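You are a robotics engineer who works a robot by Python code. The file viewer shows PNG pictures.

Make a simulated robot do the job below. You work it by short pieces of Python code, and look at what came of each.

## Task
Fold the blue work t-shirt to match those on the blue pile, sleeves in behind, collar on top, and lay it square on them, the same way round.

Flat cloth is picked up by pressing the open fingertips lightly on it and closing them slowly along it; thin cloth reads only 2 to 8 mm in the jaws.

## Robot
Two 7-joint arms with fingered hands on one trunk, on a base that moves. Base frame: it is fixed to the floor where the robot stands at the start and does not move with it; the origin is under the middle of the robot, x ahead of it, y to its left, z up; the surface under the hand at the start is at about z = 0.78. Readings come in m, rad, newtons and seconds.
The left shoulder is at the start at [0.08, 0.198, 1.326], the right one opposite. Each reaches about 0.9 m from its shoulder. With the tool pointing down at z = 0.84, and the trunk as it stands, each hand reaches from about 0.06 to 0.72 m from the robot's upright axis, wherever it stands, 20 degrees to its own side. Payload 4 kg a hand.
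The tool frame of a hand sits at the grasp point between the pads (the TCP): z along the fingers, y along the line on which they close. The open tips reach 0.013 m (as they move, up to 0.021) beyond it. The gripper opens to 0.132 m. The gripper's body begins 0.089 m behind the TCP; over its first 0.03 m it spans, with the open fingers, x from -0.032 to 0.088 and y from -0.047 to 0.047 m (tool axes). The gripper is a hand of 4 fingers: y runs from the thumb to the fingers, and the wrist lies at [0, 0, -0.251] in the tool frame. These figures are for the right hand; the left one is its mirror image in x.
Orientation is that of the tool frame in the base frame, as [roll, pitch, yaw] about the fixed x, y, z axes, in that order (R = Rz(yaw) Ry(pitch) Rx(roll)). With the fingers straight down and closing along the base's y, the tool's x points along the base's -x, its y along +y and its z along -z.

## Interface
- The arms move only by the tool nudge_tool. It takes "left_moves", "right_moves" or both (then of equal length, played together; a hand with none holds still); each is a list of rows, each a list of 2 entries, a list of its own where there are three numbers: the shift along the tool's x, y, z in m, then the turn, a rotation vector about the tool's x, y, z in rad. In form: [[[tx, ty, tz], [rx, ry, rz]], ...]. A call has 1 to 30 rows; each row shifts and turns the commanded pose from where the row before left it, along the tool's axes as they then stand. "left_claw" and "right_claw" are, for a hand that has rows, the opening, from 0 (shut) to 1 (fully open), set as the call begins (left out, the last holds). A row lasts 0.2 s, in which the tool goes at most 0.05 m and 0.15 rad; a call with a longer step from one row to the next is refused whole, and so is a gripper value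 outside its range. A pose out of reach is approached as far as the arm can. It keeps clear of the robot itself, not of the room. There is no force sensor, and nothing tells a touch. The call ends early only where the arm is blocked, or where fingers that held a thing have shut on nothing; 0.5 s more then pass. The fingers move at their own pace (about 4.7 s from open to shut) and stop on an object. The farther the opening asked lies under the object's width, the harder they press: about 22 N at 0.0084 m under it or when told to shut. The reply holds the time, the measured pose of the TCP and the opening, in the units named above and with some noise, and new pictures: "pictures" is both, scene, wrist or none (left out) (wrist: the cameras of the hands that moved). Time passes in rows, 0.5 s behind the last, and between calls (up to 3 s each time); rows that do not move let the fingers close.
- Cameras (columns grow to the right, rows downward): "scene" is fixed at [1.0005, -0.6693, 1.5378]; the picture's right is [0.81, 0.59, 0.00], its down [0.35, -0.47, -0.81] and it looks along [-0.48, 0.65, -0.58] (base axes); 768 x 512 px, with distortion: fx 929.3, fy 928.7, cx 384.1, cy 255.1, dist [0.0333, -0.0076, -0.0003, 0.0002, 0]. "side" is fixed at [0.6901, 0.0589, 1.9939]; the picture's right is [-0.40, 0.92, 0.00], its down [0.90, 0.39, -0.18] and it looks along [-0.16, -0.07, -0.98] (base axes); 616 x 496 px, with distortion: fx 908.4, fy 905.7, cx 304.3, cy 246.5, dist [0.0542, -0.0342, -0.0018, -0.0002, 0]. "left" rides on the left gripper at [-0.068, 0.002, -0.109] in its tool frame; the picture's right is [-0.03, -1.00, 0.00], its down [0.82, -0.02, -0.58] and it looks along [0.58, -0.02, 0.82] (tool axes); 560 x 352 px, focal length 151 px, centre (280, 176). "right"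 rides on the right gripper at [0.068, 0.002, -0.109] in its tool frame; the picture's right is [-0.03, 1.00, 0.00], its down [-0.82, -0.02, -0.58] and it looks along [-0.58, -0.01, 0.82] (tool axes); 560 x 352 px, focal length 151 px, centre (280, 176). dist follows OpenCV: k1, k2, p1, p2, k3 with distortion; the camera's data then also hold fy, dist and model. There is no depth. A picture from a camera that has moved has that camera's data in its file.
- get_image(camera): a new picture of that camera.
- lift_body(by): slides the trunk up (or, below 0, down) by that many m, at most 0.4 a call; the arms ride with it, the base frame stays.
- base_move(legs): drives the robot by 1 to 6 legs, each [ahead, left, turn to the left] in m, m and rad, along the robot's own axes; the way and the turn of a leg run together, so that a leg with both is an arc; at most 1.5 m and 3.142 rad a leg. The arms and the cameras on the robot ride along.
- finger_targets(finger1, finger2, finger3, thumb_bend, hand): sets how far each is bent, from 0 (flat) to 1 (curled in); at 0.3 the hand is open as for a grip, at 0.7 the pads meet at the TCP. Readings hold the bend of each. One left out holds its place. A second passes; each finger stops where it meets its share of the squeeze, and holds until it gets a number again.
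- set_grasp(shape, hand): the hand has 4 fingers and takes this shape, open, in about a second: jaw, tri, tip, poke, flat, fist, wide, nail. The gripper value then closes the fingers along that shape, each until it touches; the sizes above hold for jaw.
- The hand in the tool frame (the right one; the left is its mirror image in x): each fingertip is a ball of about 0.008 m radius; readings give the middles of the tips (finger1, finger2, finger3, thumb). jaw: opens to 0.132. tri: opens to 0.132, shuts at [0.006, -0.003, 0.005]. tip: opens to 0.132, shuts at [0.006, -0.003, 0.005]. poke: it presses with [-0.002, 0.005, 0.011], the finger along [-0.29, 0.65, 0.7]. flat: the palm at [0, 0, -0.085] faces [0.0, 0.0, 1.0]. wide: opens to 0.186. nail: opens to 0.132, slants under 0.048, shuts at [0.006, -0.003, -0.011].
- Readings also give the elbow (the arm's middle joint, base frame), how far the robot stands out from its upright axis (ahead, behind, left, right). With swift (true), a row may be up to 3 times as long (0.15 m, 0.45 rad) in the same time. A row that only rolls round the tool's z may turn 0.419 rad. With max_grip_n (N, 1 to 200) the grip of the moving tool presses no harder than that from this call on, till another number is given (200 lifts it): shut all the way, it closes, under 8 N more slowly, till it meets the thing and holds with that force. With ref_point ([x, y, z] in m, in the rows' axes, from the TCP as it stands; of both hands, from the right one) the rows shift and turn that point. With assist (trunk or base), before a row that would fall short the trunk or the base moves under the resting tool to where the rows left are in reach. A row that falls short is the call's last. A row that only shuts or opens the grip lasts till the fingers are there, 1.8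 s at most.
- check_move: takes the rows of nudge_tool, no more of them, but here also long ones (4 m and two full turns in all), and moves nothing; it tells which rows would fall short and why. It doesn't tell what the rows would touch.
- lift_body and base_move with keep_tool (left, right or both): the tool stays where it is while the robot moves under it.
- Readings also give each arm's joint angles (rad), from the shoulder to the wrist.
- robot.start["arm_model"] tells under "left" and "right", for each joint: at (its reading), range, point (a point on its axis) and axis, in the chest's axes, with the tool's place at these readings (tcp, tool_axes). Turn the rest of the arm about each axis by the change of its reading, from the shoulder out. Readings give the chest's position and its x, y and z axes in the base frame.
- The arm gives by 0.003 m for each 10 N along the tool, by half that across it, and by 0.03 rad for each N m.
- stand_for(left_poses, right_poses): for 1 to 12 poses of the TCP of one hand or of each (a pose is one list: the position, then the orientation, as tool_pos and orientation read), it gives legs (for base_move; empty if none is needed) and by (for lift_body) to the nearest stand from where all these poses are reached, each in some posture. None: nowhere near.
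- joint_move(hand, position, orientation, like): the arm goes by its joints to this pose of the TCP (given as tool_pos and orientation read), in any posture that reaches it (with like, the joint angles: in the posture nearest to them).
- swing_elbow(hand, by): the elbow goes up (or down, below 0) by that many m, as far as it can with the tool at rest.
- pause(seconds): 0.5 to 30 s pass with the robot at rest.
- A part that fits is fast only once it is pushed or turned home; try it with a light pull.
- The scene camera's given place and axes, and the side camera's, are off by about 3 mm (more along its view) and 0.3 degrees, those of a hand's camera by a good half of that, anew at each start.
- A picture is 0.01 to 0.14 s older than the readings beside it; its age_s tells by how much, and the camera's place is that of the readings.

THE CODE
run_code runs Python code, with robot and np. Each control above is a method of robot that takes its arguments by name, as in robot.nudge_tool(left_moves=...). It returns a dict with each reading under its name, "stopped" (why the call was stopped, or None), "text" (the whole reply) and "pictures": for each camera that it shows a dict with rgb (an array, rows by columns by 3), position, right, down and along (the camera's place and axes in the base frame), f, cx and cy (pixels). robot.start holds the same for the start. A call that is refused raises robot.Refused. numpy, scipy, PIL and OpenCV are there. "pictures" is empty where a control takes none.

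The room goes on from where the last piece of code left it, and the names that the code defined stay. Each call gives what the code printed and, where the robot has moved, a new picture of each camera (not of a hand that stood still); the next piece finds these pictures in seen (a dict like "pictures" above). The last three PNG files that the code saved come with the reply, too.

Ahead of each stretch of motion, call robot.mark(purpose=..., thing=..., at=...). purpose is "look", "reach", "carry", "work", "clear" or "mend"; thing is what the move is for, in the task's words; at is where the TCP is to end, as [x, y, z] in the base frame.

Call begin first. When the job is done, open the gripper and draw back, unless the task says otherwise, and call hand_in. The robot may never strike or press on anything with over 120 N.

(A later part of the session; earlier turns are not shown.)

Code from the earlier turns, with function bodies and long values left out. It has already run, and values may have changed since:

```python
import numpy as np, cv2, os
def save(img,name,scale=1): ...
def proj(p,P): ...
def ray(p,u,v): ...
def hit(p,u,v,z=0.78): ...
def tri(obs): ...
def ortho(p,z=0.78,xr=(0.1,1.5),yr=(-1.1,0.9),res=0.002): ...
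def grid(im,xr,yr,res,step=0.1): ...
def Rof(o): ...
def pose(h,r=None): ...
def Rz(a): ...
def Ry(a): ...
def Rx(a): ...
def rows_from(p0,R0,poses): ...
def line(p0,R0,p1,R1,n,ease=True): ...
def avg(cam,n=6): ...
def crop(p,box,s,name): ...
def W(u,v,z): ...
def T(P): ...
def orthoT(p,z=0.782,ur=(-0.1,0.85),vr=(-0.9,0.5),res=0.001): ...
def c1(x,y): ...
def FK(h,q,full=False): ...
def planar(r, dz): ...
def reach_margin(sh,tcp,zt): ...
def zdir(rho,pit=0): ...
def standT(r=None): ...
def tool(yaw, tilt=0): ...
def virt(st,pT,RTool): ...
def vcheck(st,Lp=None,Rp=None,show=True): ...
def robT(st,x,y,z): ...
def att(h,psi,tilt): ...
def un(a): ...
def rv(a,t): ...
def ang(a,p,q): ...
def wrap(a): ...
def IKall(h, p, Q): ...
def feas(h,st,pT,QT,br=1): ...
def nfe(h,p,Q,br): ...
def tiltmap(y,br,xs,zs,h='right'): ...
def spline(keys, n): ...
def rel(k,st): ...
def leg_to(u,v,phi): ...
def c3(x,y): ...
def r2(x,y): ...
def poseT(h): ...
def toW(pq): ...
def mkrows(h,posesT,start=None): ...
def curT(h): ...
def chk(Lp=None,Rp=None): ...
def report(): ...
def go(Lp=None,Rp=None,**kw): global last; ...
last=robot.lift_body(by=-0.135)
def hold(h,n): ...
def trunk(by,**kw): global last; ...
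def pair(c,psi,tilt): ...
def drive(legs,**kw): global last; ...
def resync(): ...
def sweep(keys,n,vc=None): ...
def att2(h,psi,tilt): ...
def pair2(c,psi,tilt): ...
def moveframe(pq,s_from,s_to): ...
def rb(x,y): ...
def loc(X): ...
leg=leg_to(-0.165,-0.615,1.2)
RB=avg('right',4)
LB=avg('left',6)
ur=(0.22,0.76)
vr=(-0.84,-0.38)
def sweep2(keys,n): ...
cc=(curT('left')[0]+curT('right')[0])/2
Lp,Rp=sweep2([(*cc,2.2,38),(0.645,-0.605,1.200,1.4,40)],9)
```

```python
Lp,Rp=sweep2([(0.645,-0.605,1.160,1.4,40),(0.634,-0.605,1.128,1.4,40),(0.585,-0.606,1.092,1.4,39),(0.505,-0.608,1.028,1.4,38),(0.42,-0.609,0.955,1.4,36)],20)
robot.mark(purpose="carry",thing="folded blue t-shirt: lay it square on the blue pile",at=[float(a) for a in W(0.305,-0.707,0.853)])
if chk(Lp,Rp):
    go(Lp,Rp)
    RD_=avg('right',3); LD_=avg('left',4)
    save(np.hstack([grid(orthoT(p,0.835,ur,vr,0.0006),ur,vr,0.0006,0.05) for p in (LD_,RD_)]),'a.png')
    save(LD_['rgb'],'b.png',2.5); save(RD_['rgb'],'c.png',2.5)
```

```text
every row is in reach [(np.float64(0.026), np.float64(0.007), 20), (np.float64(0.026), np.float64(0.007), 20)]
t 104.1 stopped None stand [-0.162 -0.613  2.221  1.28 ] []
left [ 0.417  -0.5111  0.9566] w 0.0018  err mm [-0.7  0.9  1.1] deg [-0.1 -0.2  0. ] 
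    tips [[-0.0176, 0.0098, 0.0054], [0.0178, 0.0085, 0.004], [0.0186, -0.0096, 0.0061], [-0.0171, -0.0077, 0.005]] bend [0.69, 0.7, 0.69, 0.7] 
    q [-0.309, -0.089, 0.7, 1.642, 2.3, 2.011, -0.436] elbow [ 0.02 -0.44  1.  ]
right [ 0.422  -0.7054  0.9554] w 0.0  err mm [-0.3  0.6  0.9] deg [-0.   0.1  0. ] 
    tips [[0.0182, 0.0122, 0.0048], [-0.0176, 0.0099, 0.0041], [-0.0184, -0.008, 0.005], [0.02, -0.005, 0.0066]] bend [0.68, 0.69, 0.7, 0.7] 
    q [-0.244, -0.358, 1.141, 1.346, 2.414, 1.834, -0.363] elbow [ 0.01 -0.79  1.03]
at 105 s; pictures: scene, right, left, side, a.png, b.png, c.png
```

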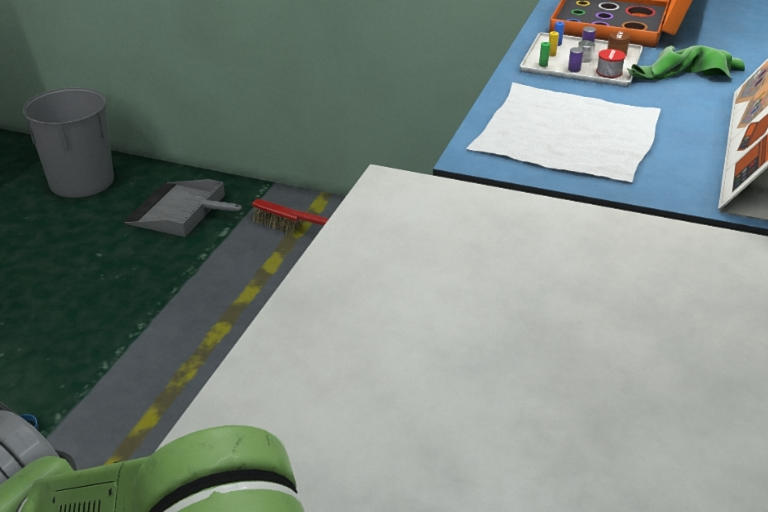

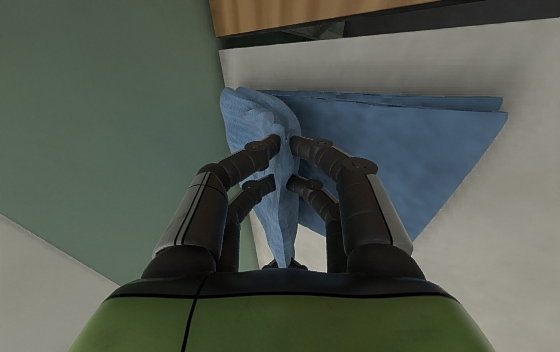

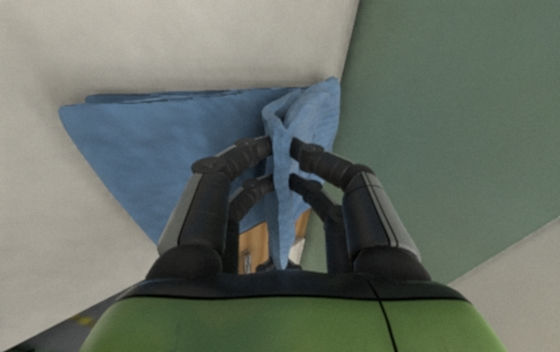

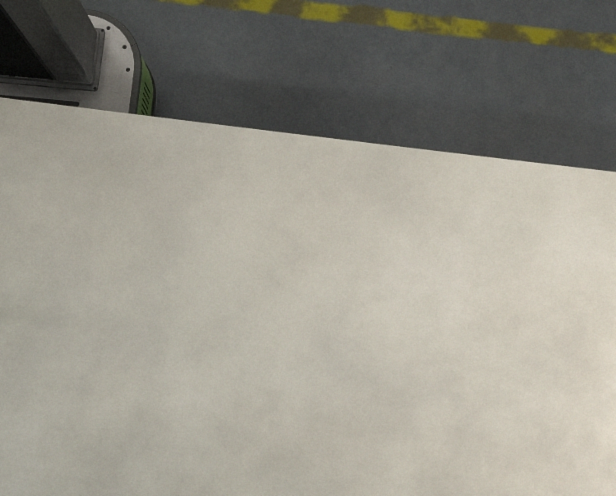

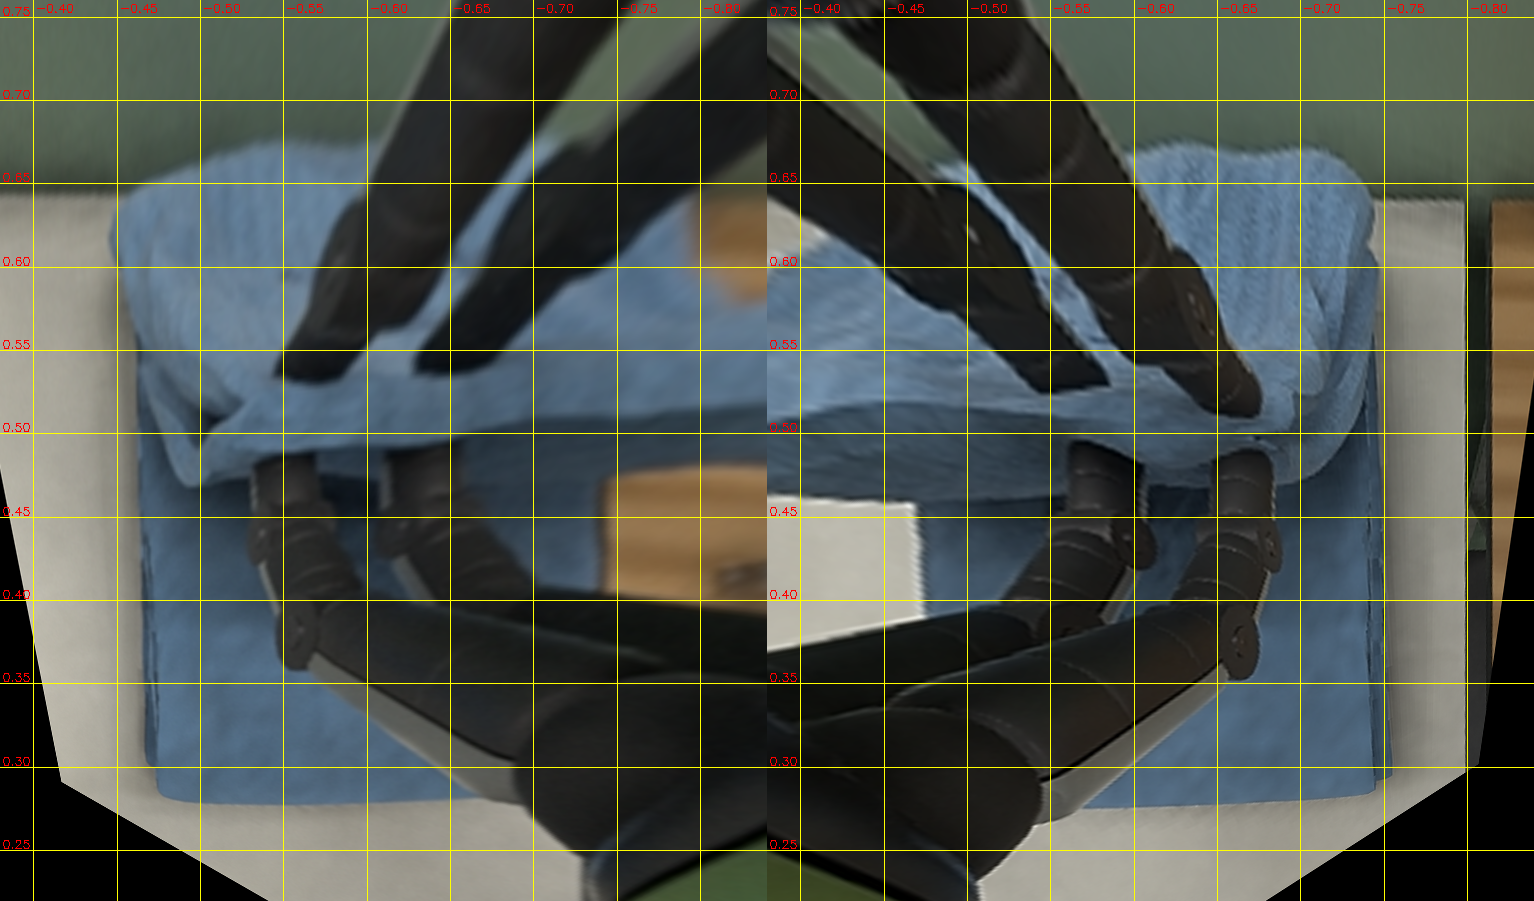

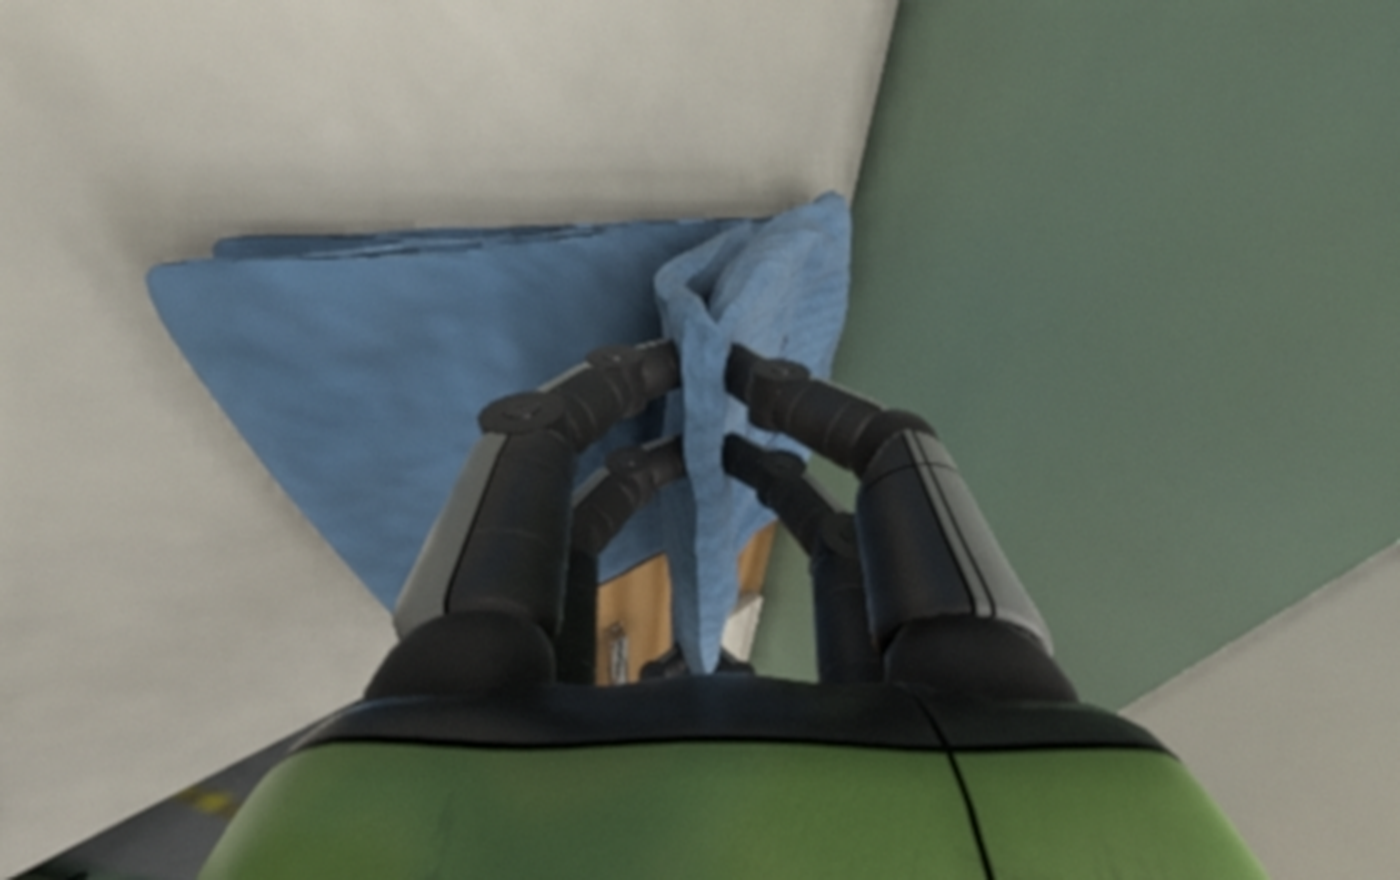

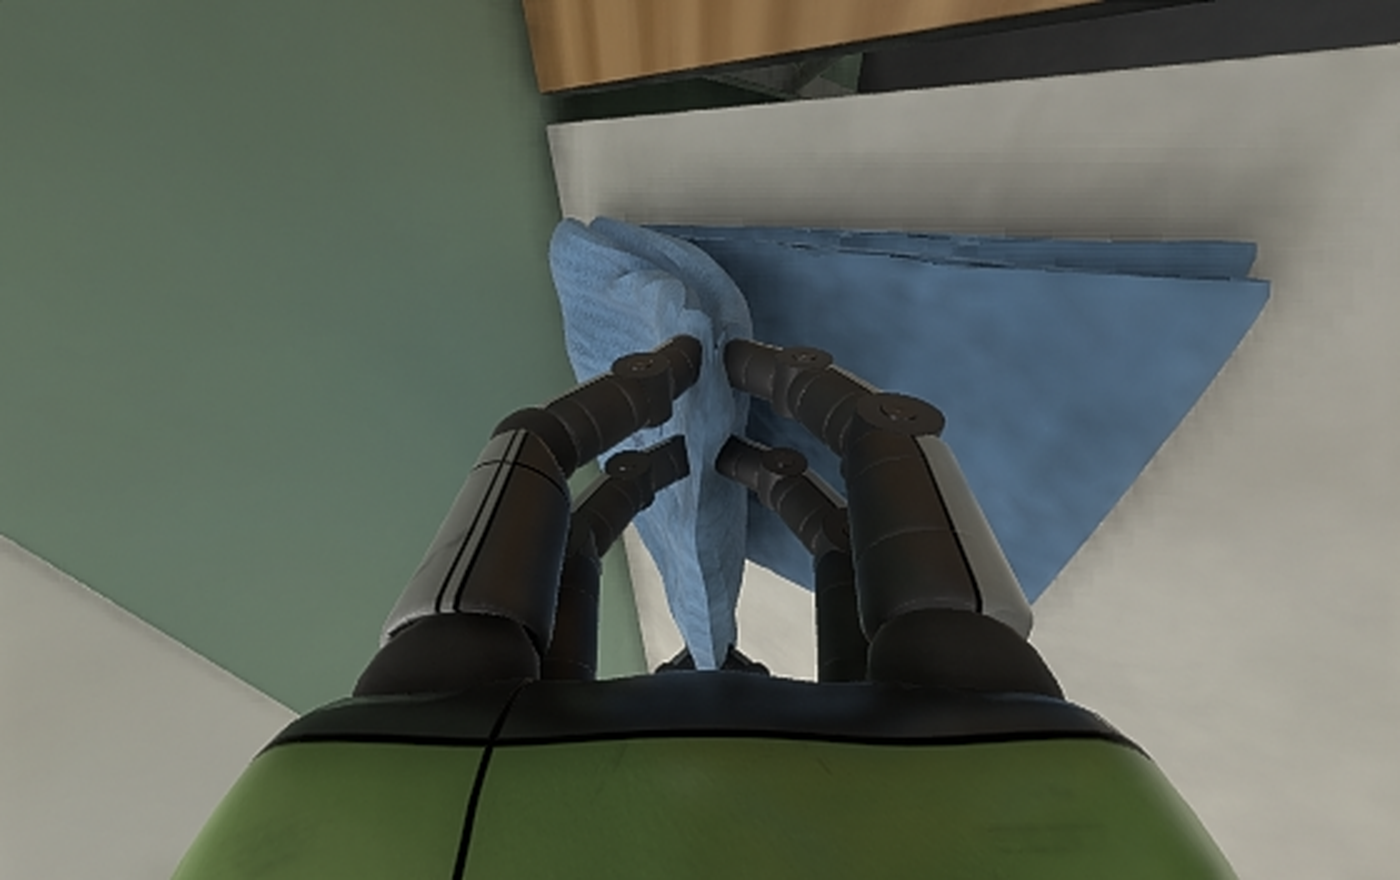

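```python
Lp,Rp=sweep2([(0.42,-0.609,0.955,1.4,36),(0.365,-0.610,0.902,1.4,35),(0.303,-0.611,0.860,1.4,33)],11)
if chk(Lp,Rp):
    go(Lp,Rp)
    RE=avg('right',3); LE=avg('left',4)
    save(np.hstack([grid(orthoT(p,0.845,ur,vr,0.0006),ur,vr,0.0006,0.05) for p in (LE,RE)]),'a.png')
    save(LE['rgb'],'b.png',2.5); save(RE['rgb'],'c.png',2.5)
```

```text
every row is in reach [(np.float64(0.017), np.float64(0.007), 11), (np.float64(0.017), np.float64(0.007), 11)]
t 107.6 stopped None stand [-0.162 -0.613  2.221  1.28 ] []
left [ 0.301  -0.5135  0.8611] w 0.0018  err mm [0.3 0.6 0.6] deg [ 0.  -0.1  0.2] 
    tips [[-0.0176, 0.0098, 0.0054], [0.0178, 0.0085, 0.004], [0.0186, -0.0096, 0.0061], [-0.0171, -0.0077, 0.005]] bend [0.69, 0.7, 0.69, 0.7] 
    q [-0.422, -0.44, 0.564, 1.918, 2.347, 1.819, -0.202] elbow [-0.1  -0.41  0.97]
right [ 0.3046 -0.7068  0.8603] w 0.0  err mm [-0.7  1.2  0.8] deg [ 0.1  0.  -0.2] 
    tips [[0.0182, 0.0122, 0.0048], [-0.0176, 0.0099, 0.0041], [-0.0184, -0.008, 0.005], [0.02, -0.005, 0.0066]] bend [0.68, 0.69, 0.7, 0.7] 
    q [-0.351, -0.737, 0.984, 1.672, 2.449, 1.646, -0.143] elbow [-0.11 -0.82  1.  ]
at 111 s; pictures: scene, right, left, side, a.png, b.png, c.png
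```

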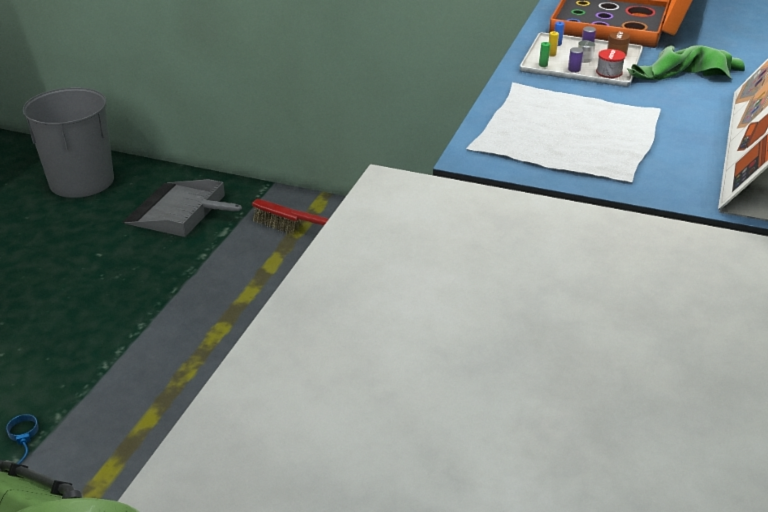

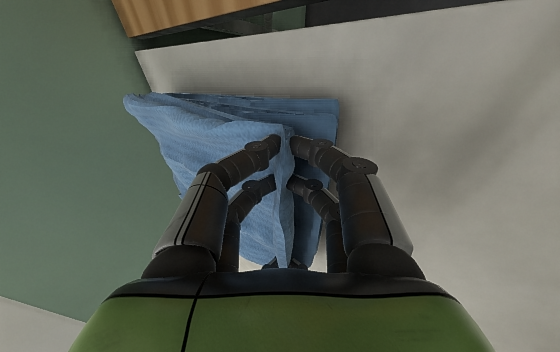

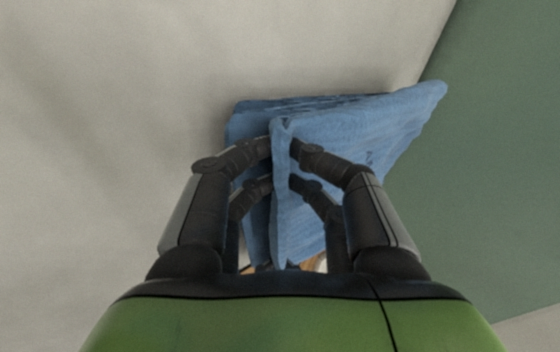

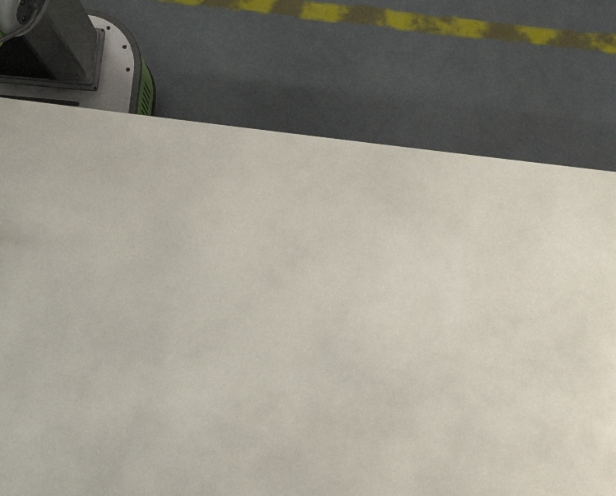

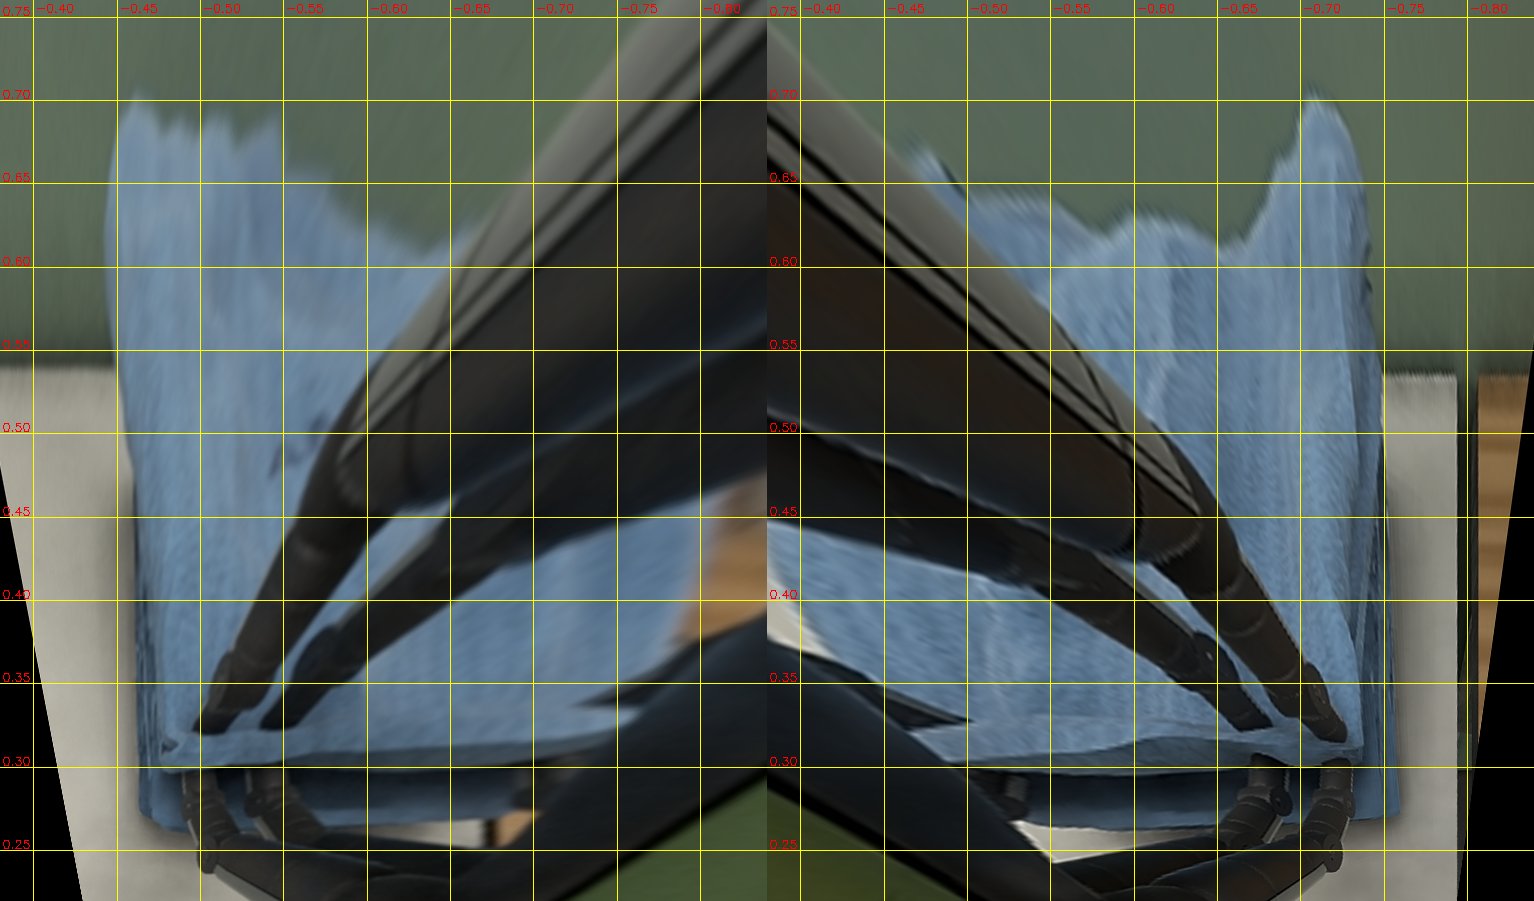

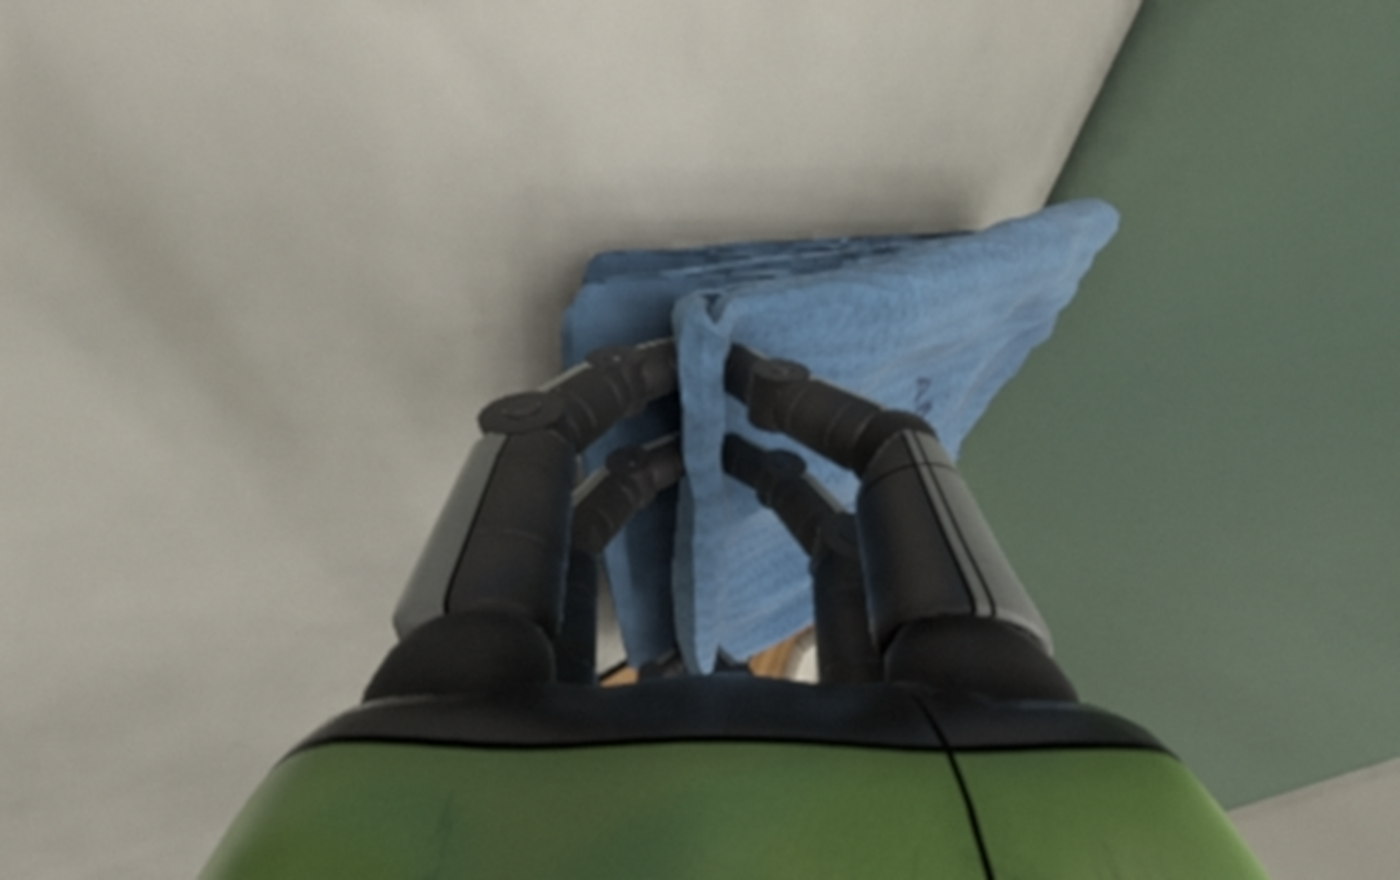

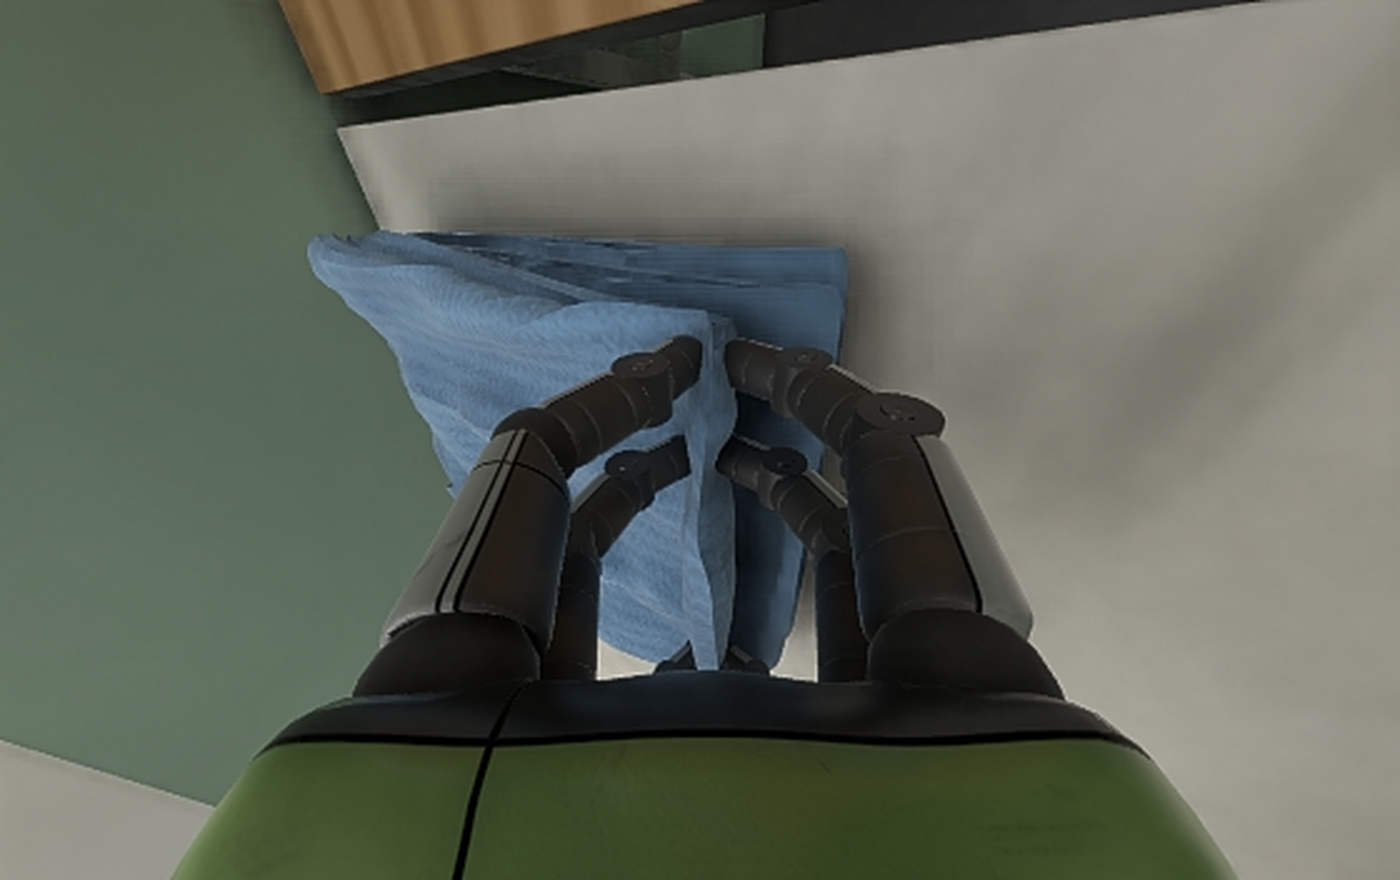

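```python
Lp,Rp=sweep2([(0.303,-0.611,0.860,1.4,33),(0.295,-0.612,0.857,1.4,33)],3)
if chk(Lp,Rp): go(Lp,Rp)
ks=[(0.2935,0.8575,33),(0.291,0.859,33),(0.2885,0.861,33),(0.286,0.863,32.5),(0.283,0.866,32),(0.279,0.870,31),(0.274,0.877,30),(0.269,0.888,29),(0.264,0.902,28),(0.260,0.916,27),(0.258,0.925,27)]
PP=[pair2((u,-0.612,z),1.4,t) for u,z,t in ks]; Lp=[a for a,b in PP];Rp=[b for a,b in PP]
robot.mark(purpose="clear",thing="folded blue t-shirt on the pile",at=[float(a) for a in W(*Rp[-1][0])])
if last['stopped'] is None and chk(Lp,Rp):
    go(Lp,Rp,left_claw=0.55,right_claw=0.55)
    RF=avg('right',3); LF=avg('left',4)
    save(np.hstack([grid(orthoT(p,0.848,ur,vr,0.0006),ur,vr,0.0006,0.05) for p in (LF,RF)]),'a.png')
    save(LF['rgb'],'b.png',2.5); save(RF['rgb'],'c.png',2.5)
```

```text
every row is in reach [(np.float64(0.003), np.float64(0.0), 3), (np.float64(0.003), np.float64(0.0), 3)]
t 116.8 stopped None stand [-0.162 -0.613  2.221  1.28 ] []
left [ 0.2928 -0.514   0.8581] w 0.0018  err mm [0.2 1.  0.6] deg [ 0.  -0.1  0.3] 
    tips [[-0.0176, 0.0098, 0.0054], [0.0178, 0.0085, 0.004], [0.0186, -0.0096, 0.0061], [-0.0171, -0.0077, 0.005]] bend [0.69, 0.7, 0.69, 0.7] 
    q [-0.436, -0.463, 0.557, 1.937, 2.344, 1.81, -0.183] elbow [-0.11 -0.4   0.97]
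right [ 0.297  -0.7075  0.8581] w 0.0  err mm [-0.3  1.5  1.6] deg [ 0.1 -0.1 -0.2] 
    tips [[0.0182, 0.0122, 0.0048], [-0.0176, 0.0099, 0.0041], [-0.0184, -0.008, 0.005], [0.02, -0.005, 0.0066]] bend [0.68, 0.69, 0.7, 0.7] 
    q [-0.36, -0.761, 0.976, 1.695, 2.447, 1.635, -0.129] elbow [-0.12 -0.83  1.  ]
every row is in reach [(np.float64(0.015), np.float64(0.017), 11), (np.float64(0.015), np.float64(0.017), 11)]
t 120.7 stopped None stand [-0.162 -0.613  2.221  1.281] []
left [ 0.256  -0.5141  0.9251] w 0.0722  err mm [0.3 0.9 0.1] deg [-0.1 -0.6 -0.1] 
    tips [[-0.0184, 0.0439, 0.0053], [0.0183, 0.0439, 0.0044], [0.0181, -0.0439, 0.0044], [-0.0178, -0.0446, 0.0054]] bend [0.48, 0.48, 0.48, 0.48] 
    q [-0.454, -0.536, 0.792, 1.998, 2.115, 2.276, -0.476] elbow [-0.1  -0.41  0.98]
right [ 0.2606 -0.7073  0.9251] w 0.0721  err mm [0.2 1.7 0.1] deg [ 0.2 -0.1 -0.1] 
    tips [[0.0184, 0.0453, 0.0054], [-0.0182, 0.0435, 0.0048], [-0.0181, -0.0436, 0.0051], [0.0177, -0.0442, 0.0047]] bend [0.48, 0.48, 0.48, 0.48] 
    q [-0.382, -0.899, 1.244, 1.74, 2.3, 2.012, -0.325] elbow [-0.11 -0.83  1.03]
at 121 s; pictures: scene, right, left, side, a.png, b.png, c.png
```

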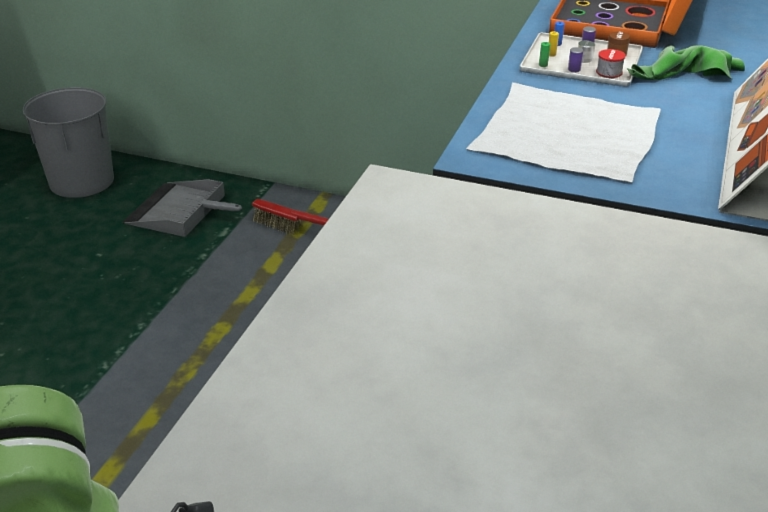

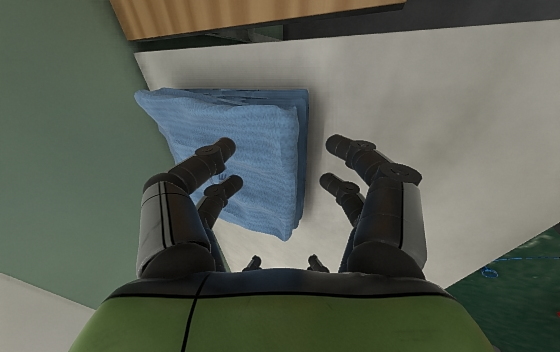

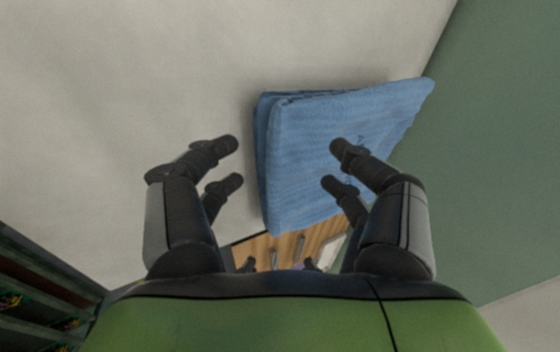

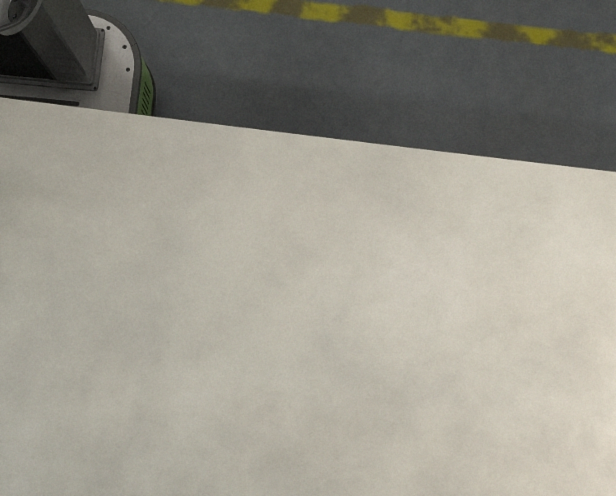

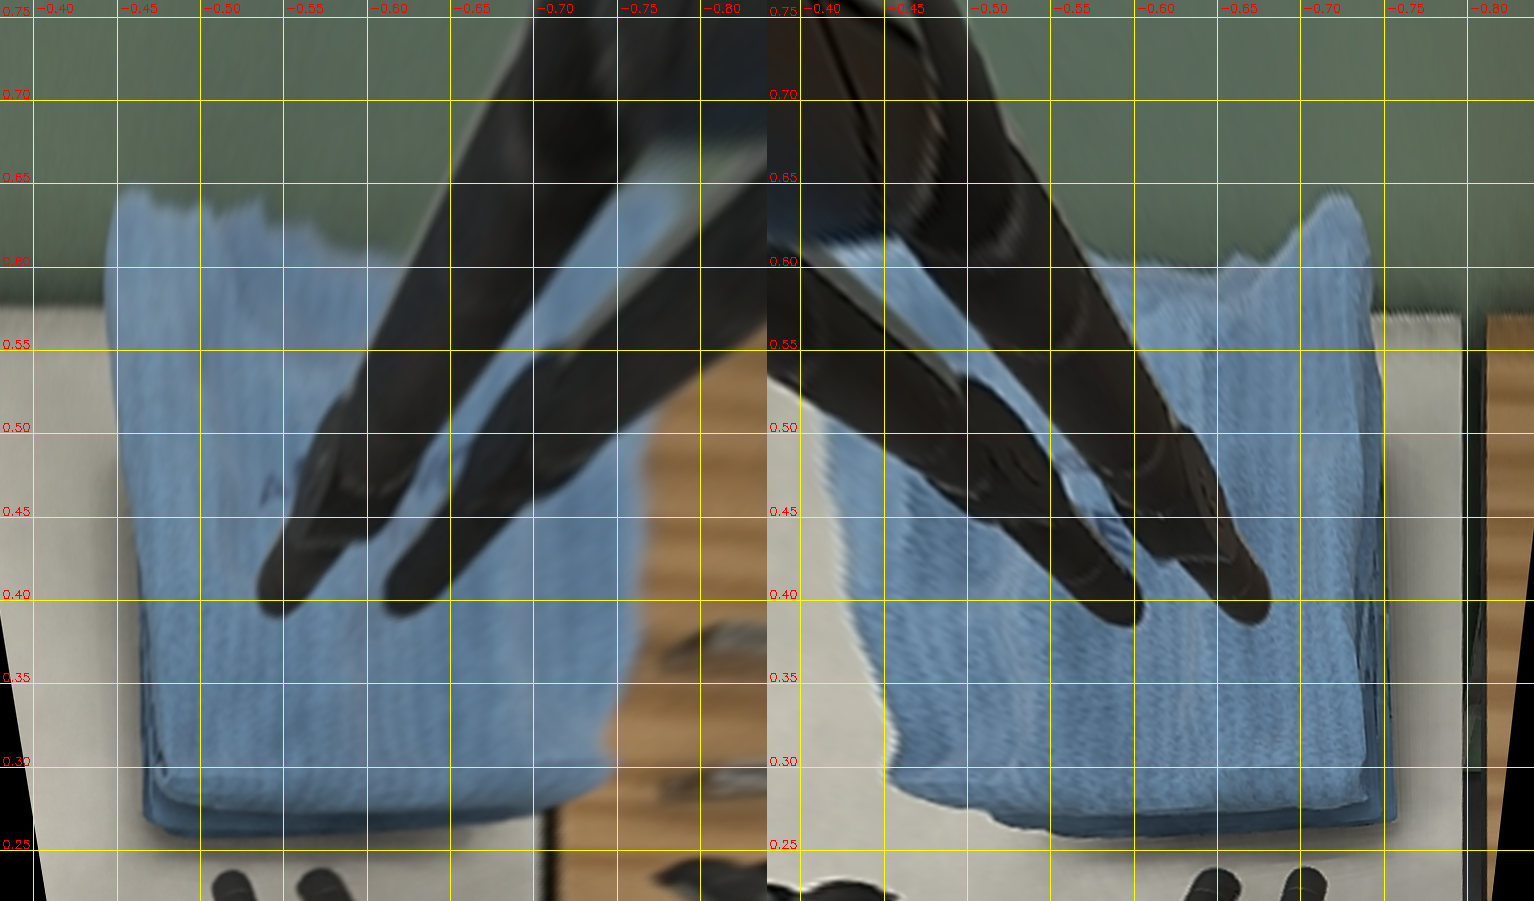

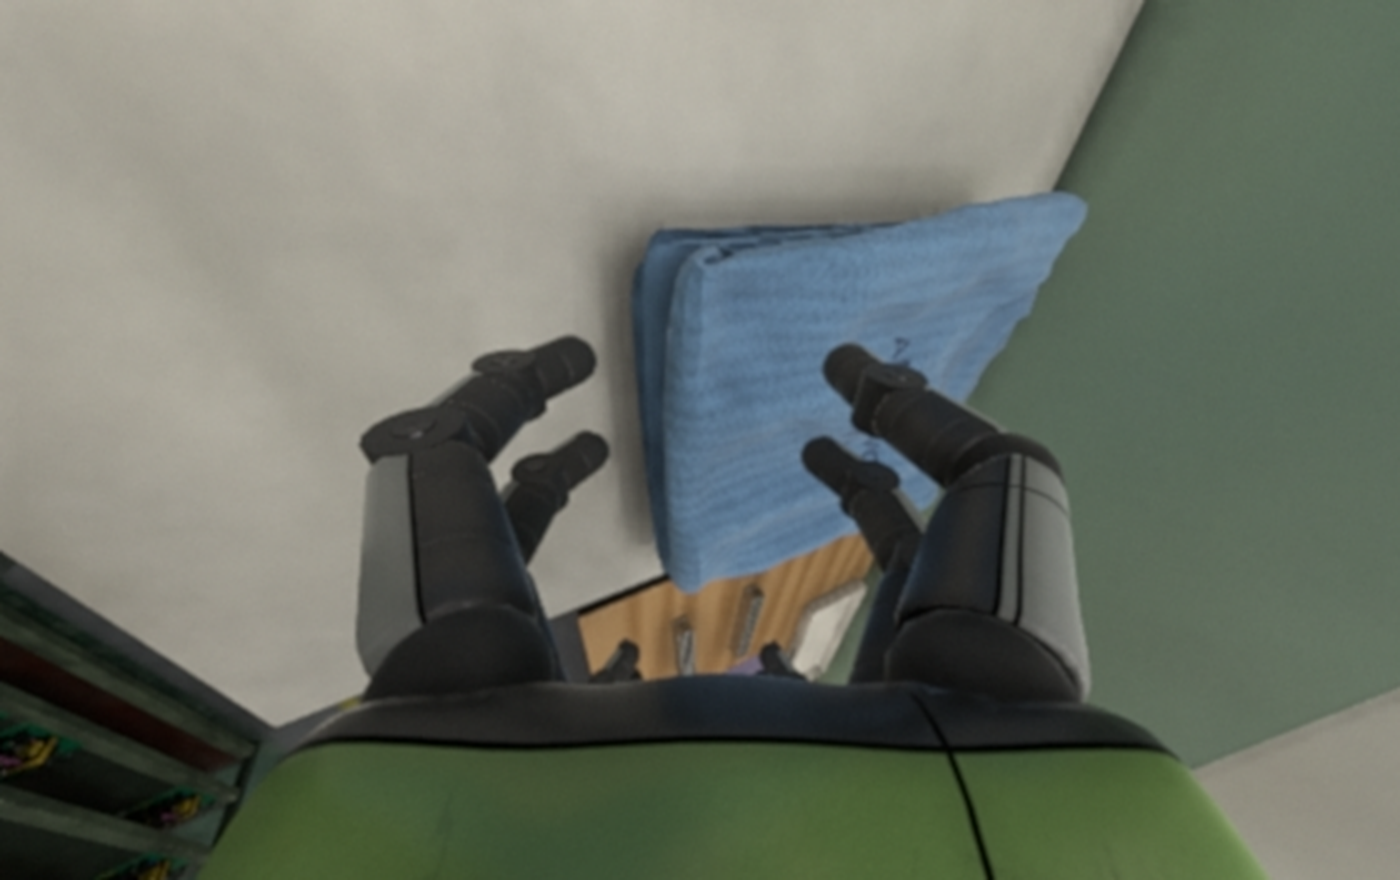

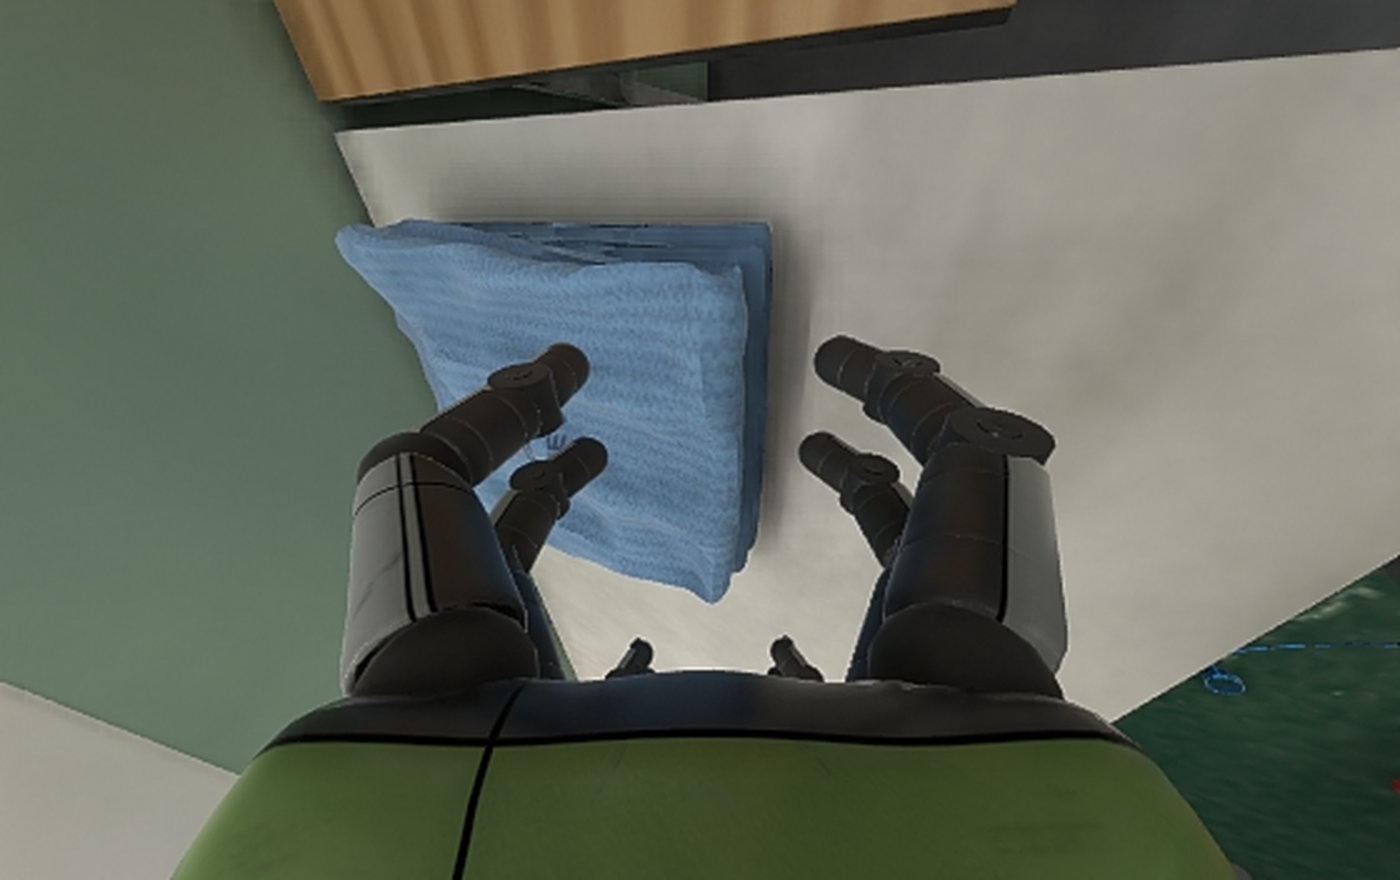

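```python
l,r=pair2((0.262,-0.612,1.07),1.4,38)
l=(l[0]+[0,0.04,0],l[1]); r=(r[0]-[0,0.02,0],r[1])
Lp=line(*curT('left'),*l,11); Rp=line(*curT('right'),*r,11)
robot.mark(purpose="clear",thing="folded blue t-shirt on the pile",at=[float(a) for a in W(*r[0])])
if chk(Lp,Rp):
    go(Lp,Rp,left_claw=1,right_claw=1)
    RG=avg('right',4); LG=avg('left',6)
    save(np.hstack([grid(orthoT(p,0.85,ur,vr,0.0006),ur,vr,0.0006,0.05) for p in (LG,RG)]),'a.png')
    crop(LG,(160,60,400,280),5,'b.png'); crop(RG,(160,60,400,280),5,'c.png')
```

```text
every row is in reach [(np.float64(0.017), np.float64(0.022), 11), (np.float64(0.017), np.float64(0.022), 11)]
t 123.2 stopped None stand [-0.162 -0.613  2.221  1.28 ] []
left [ 0.2589 -0.4743  1.0702] w 0.131  err mm [-0.7  0.7  0.2] deg [-0.1 -0.1  0. ] 
    tips [[-0.0181, 0.0747, 0.005], [0.018, 0.0737, 0.0047], [0.0183, -0.0738, 0.005], [-0.018, -0.0737, 0.0054]] bend [0.3, 0.3, 0.3, 0.31] 
    q [-0.353, -0.67, 1.227, 2.042, 1.895, 2.55, -0.834] elbow [-0.08 -0.42  1.03]
right [ 0.2643 -0.7278  1.0708] w 0.1319  err mm [-0.1  1.1  0.8] deg [ 0.2  0.1 -0.3] 
    tips [[0.0178, 0.0732, 0.0048], [-0.0181, 0.0736, 0.0048], [-0.0181, -0.0735, 0.0053], [0.0186, -0.0739, 0.0044]] bend [0.3, 0.3, 0.3, 0.3] 
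    q [-0.36, -0.899, 1.438, 1.943, 2.039, 2.342, -0.632] elbow [-0.09 -0.81  1.05]
at 123 s; pictures: scene, right, left, side, a.png, b.png, c.png
```

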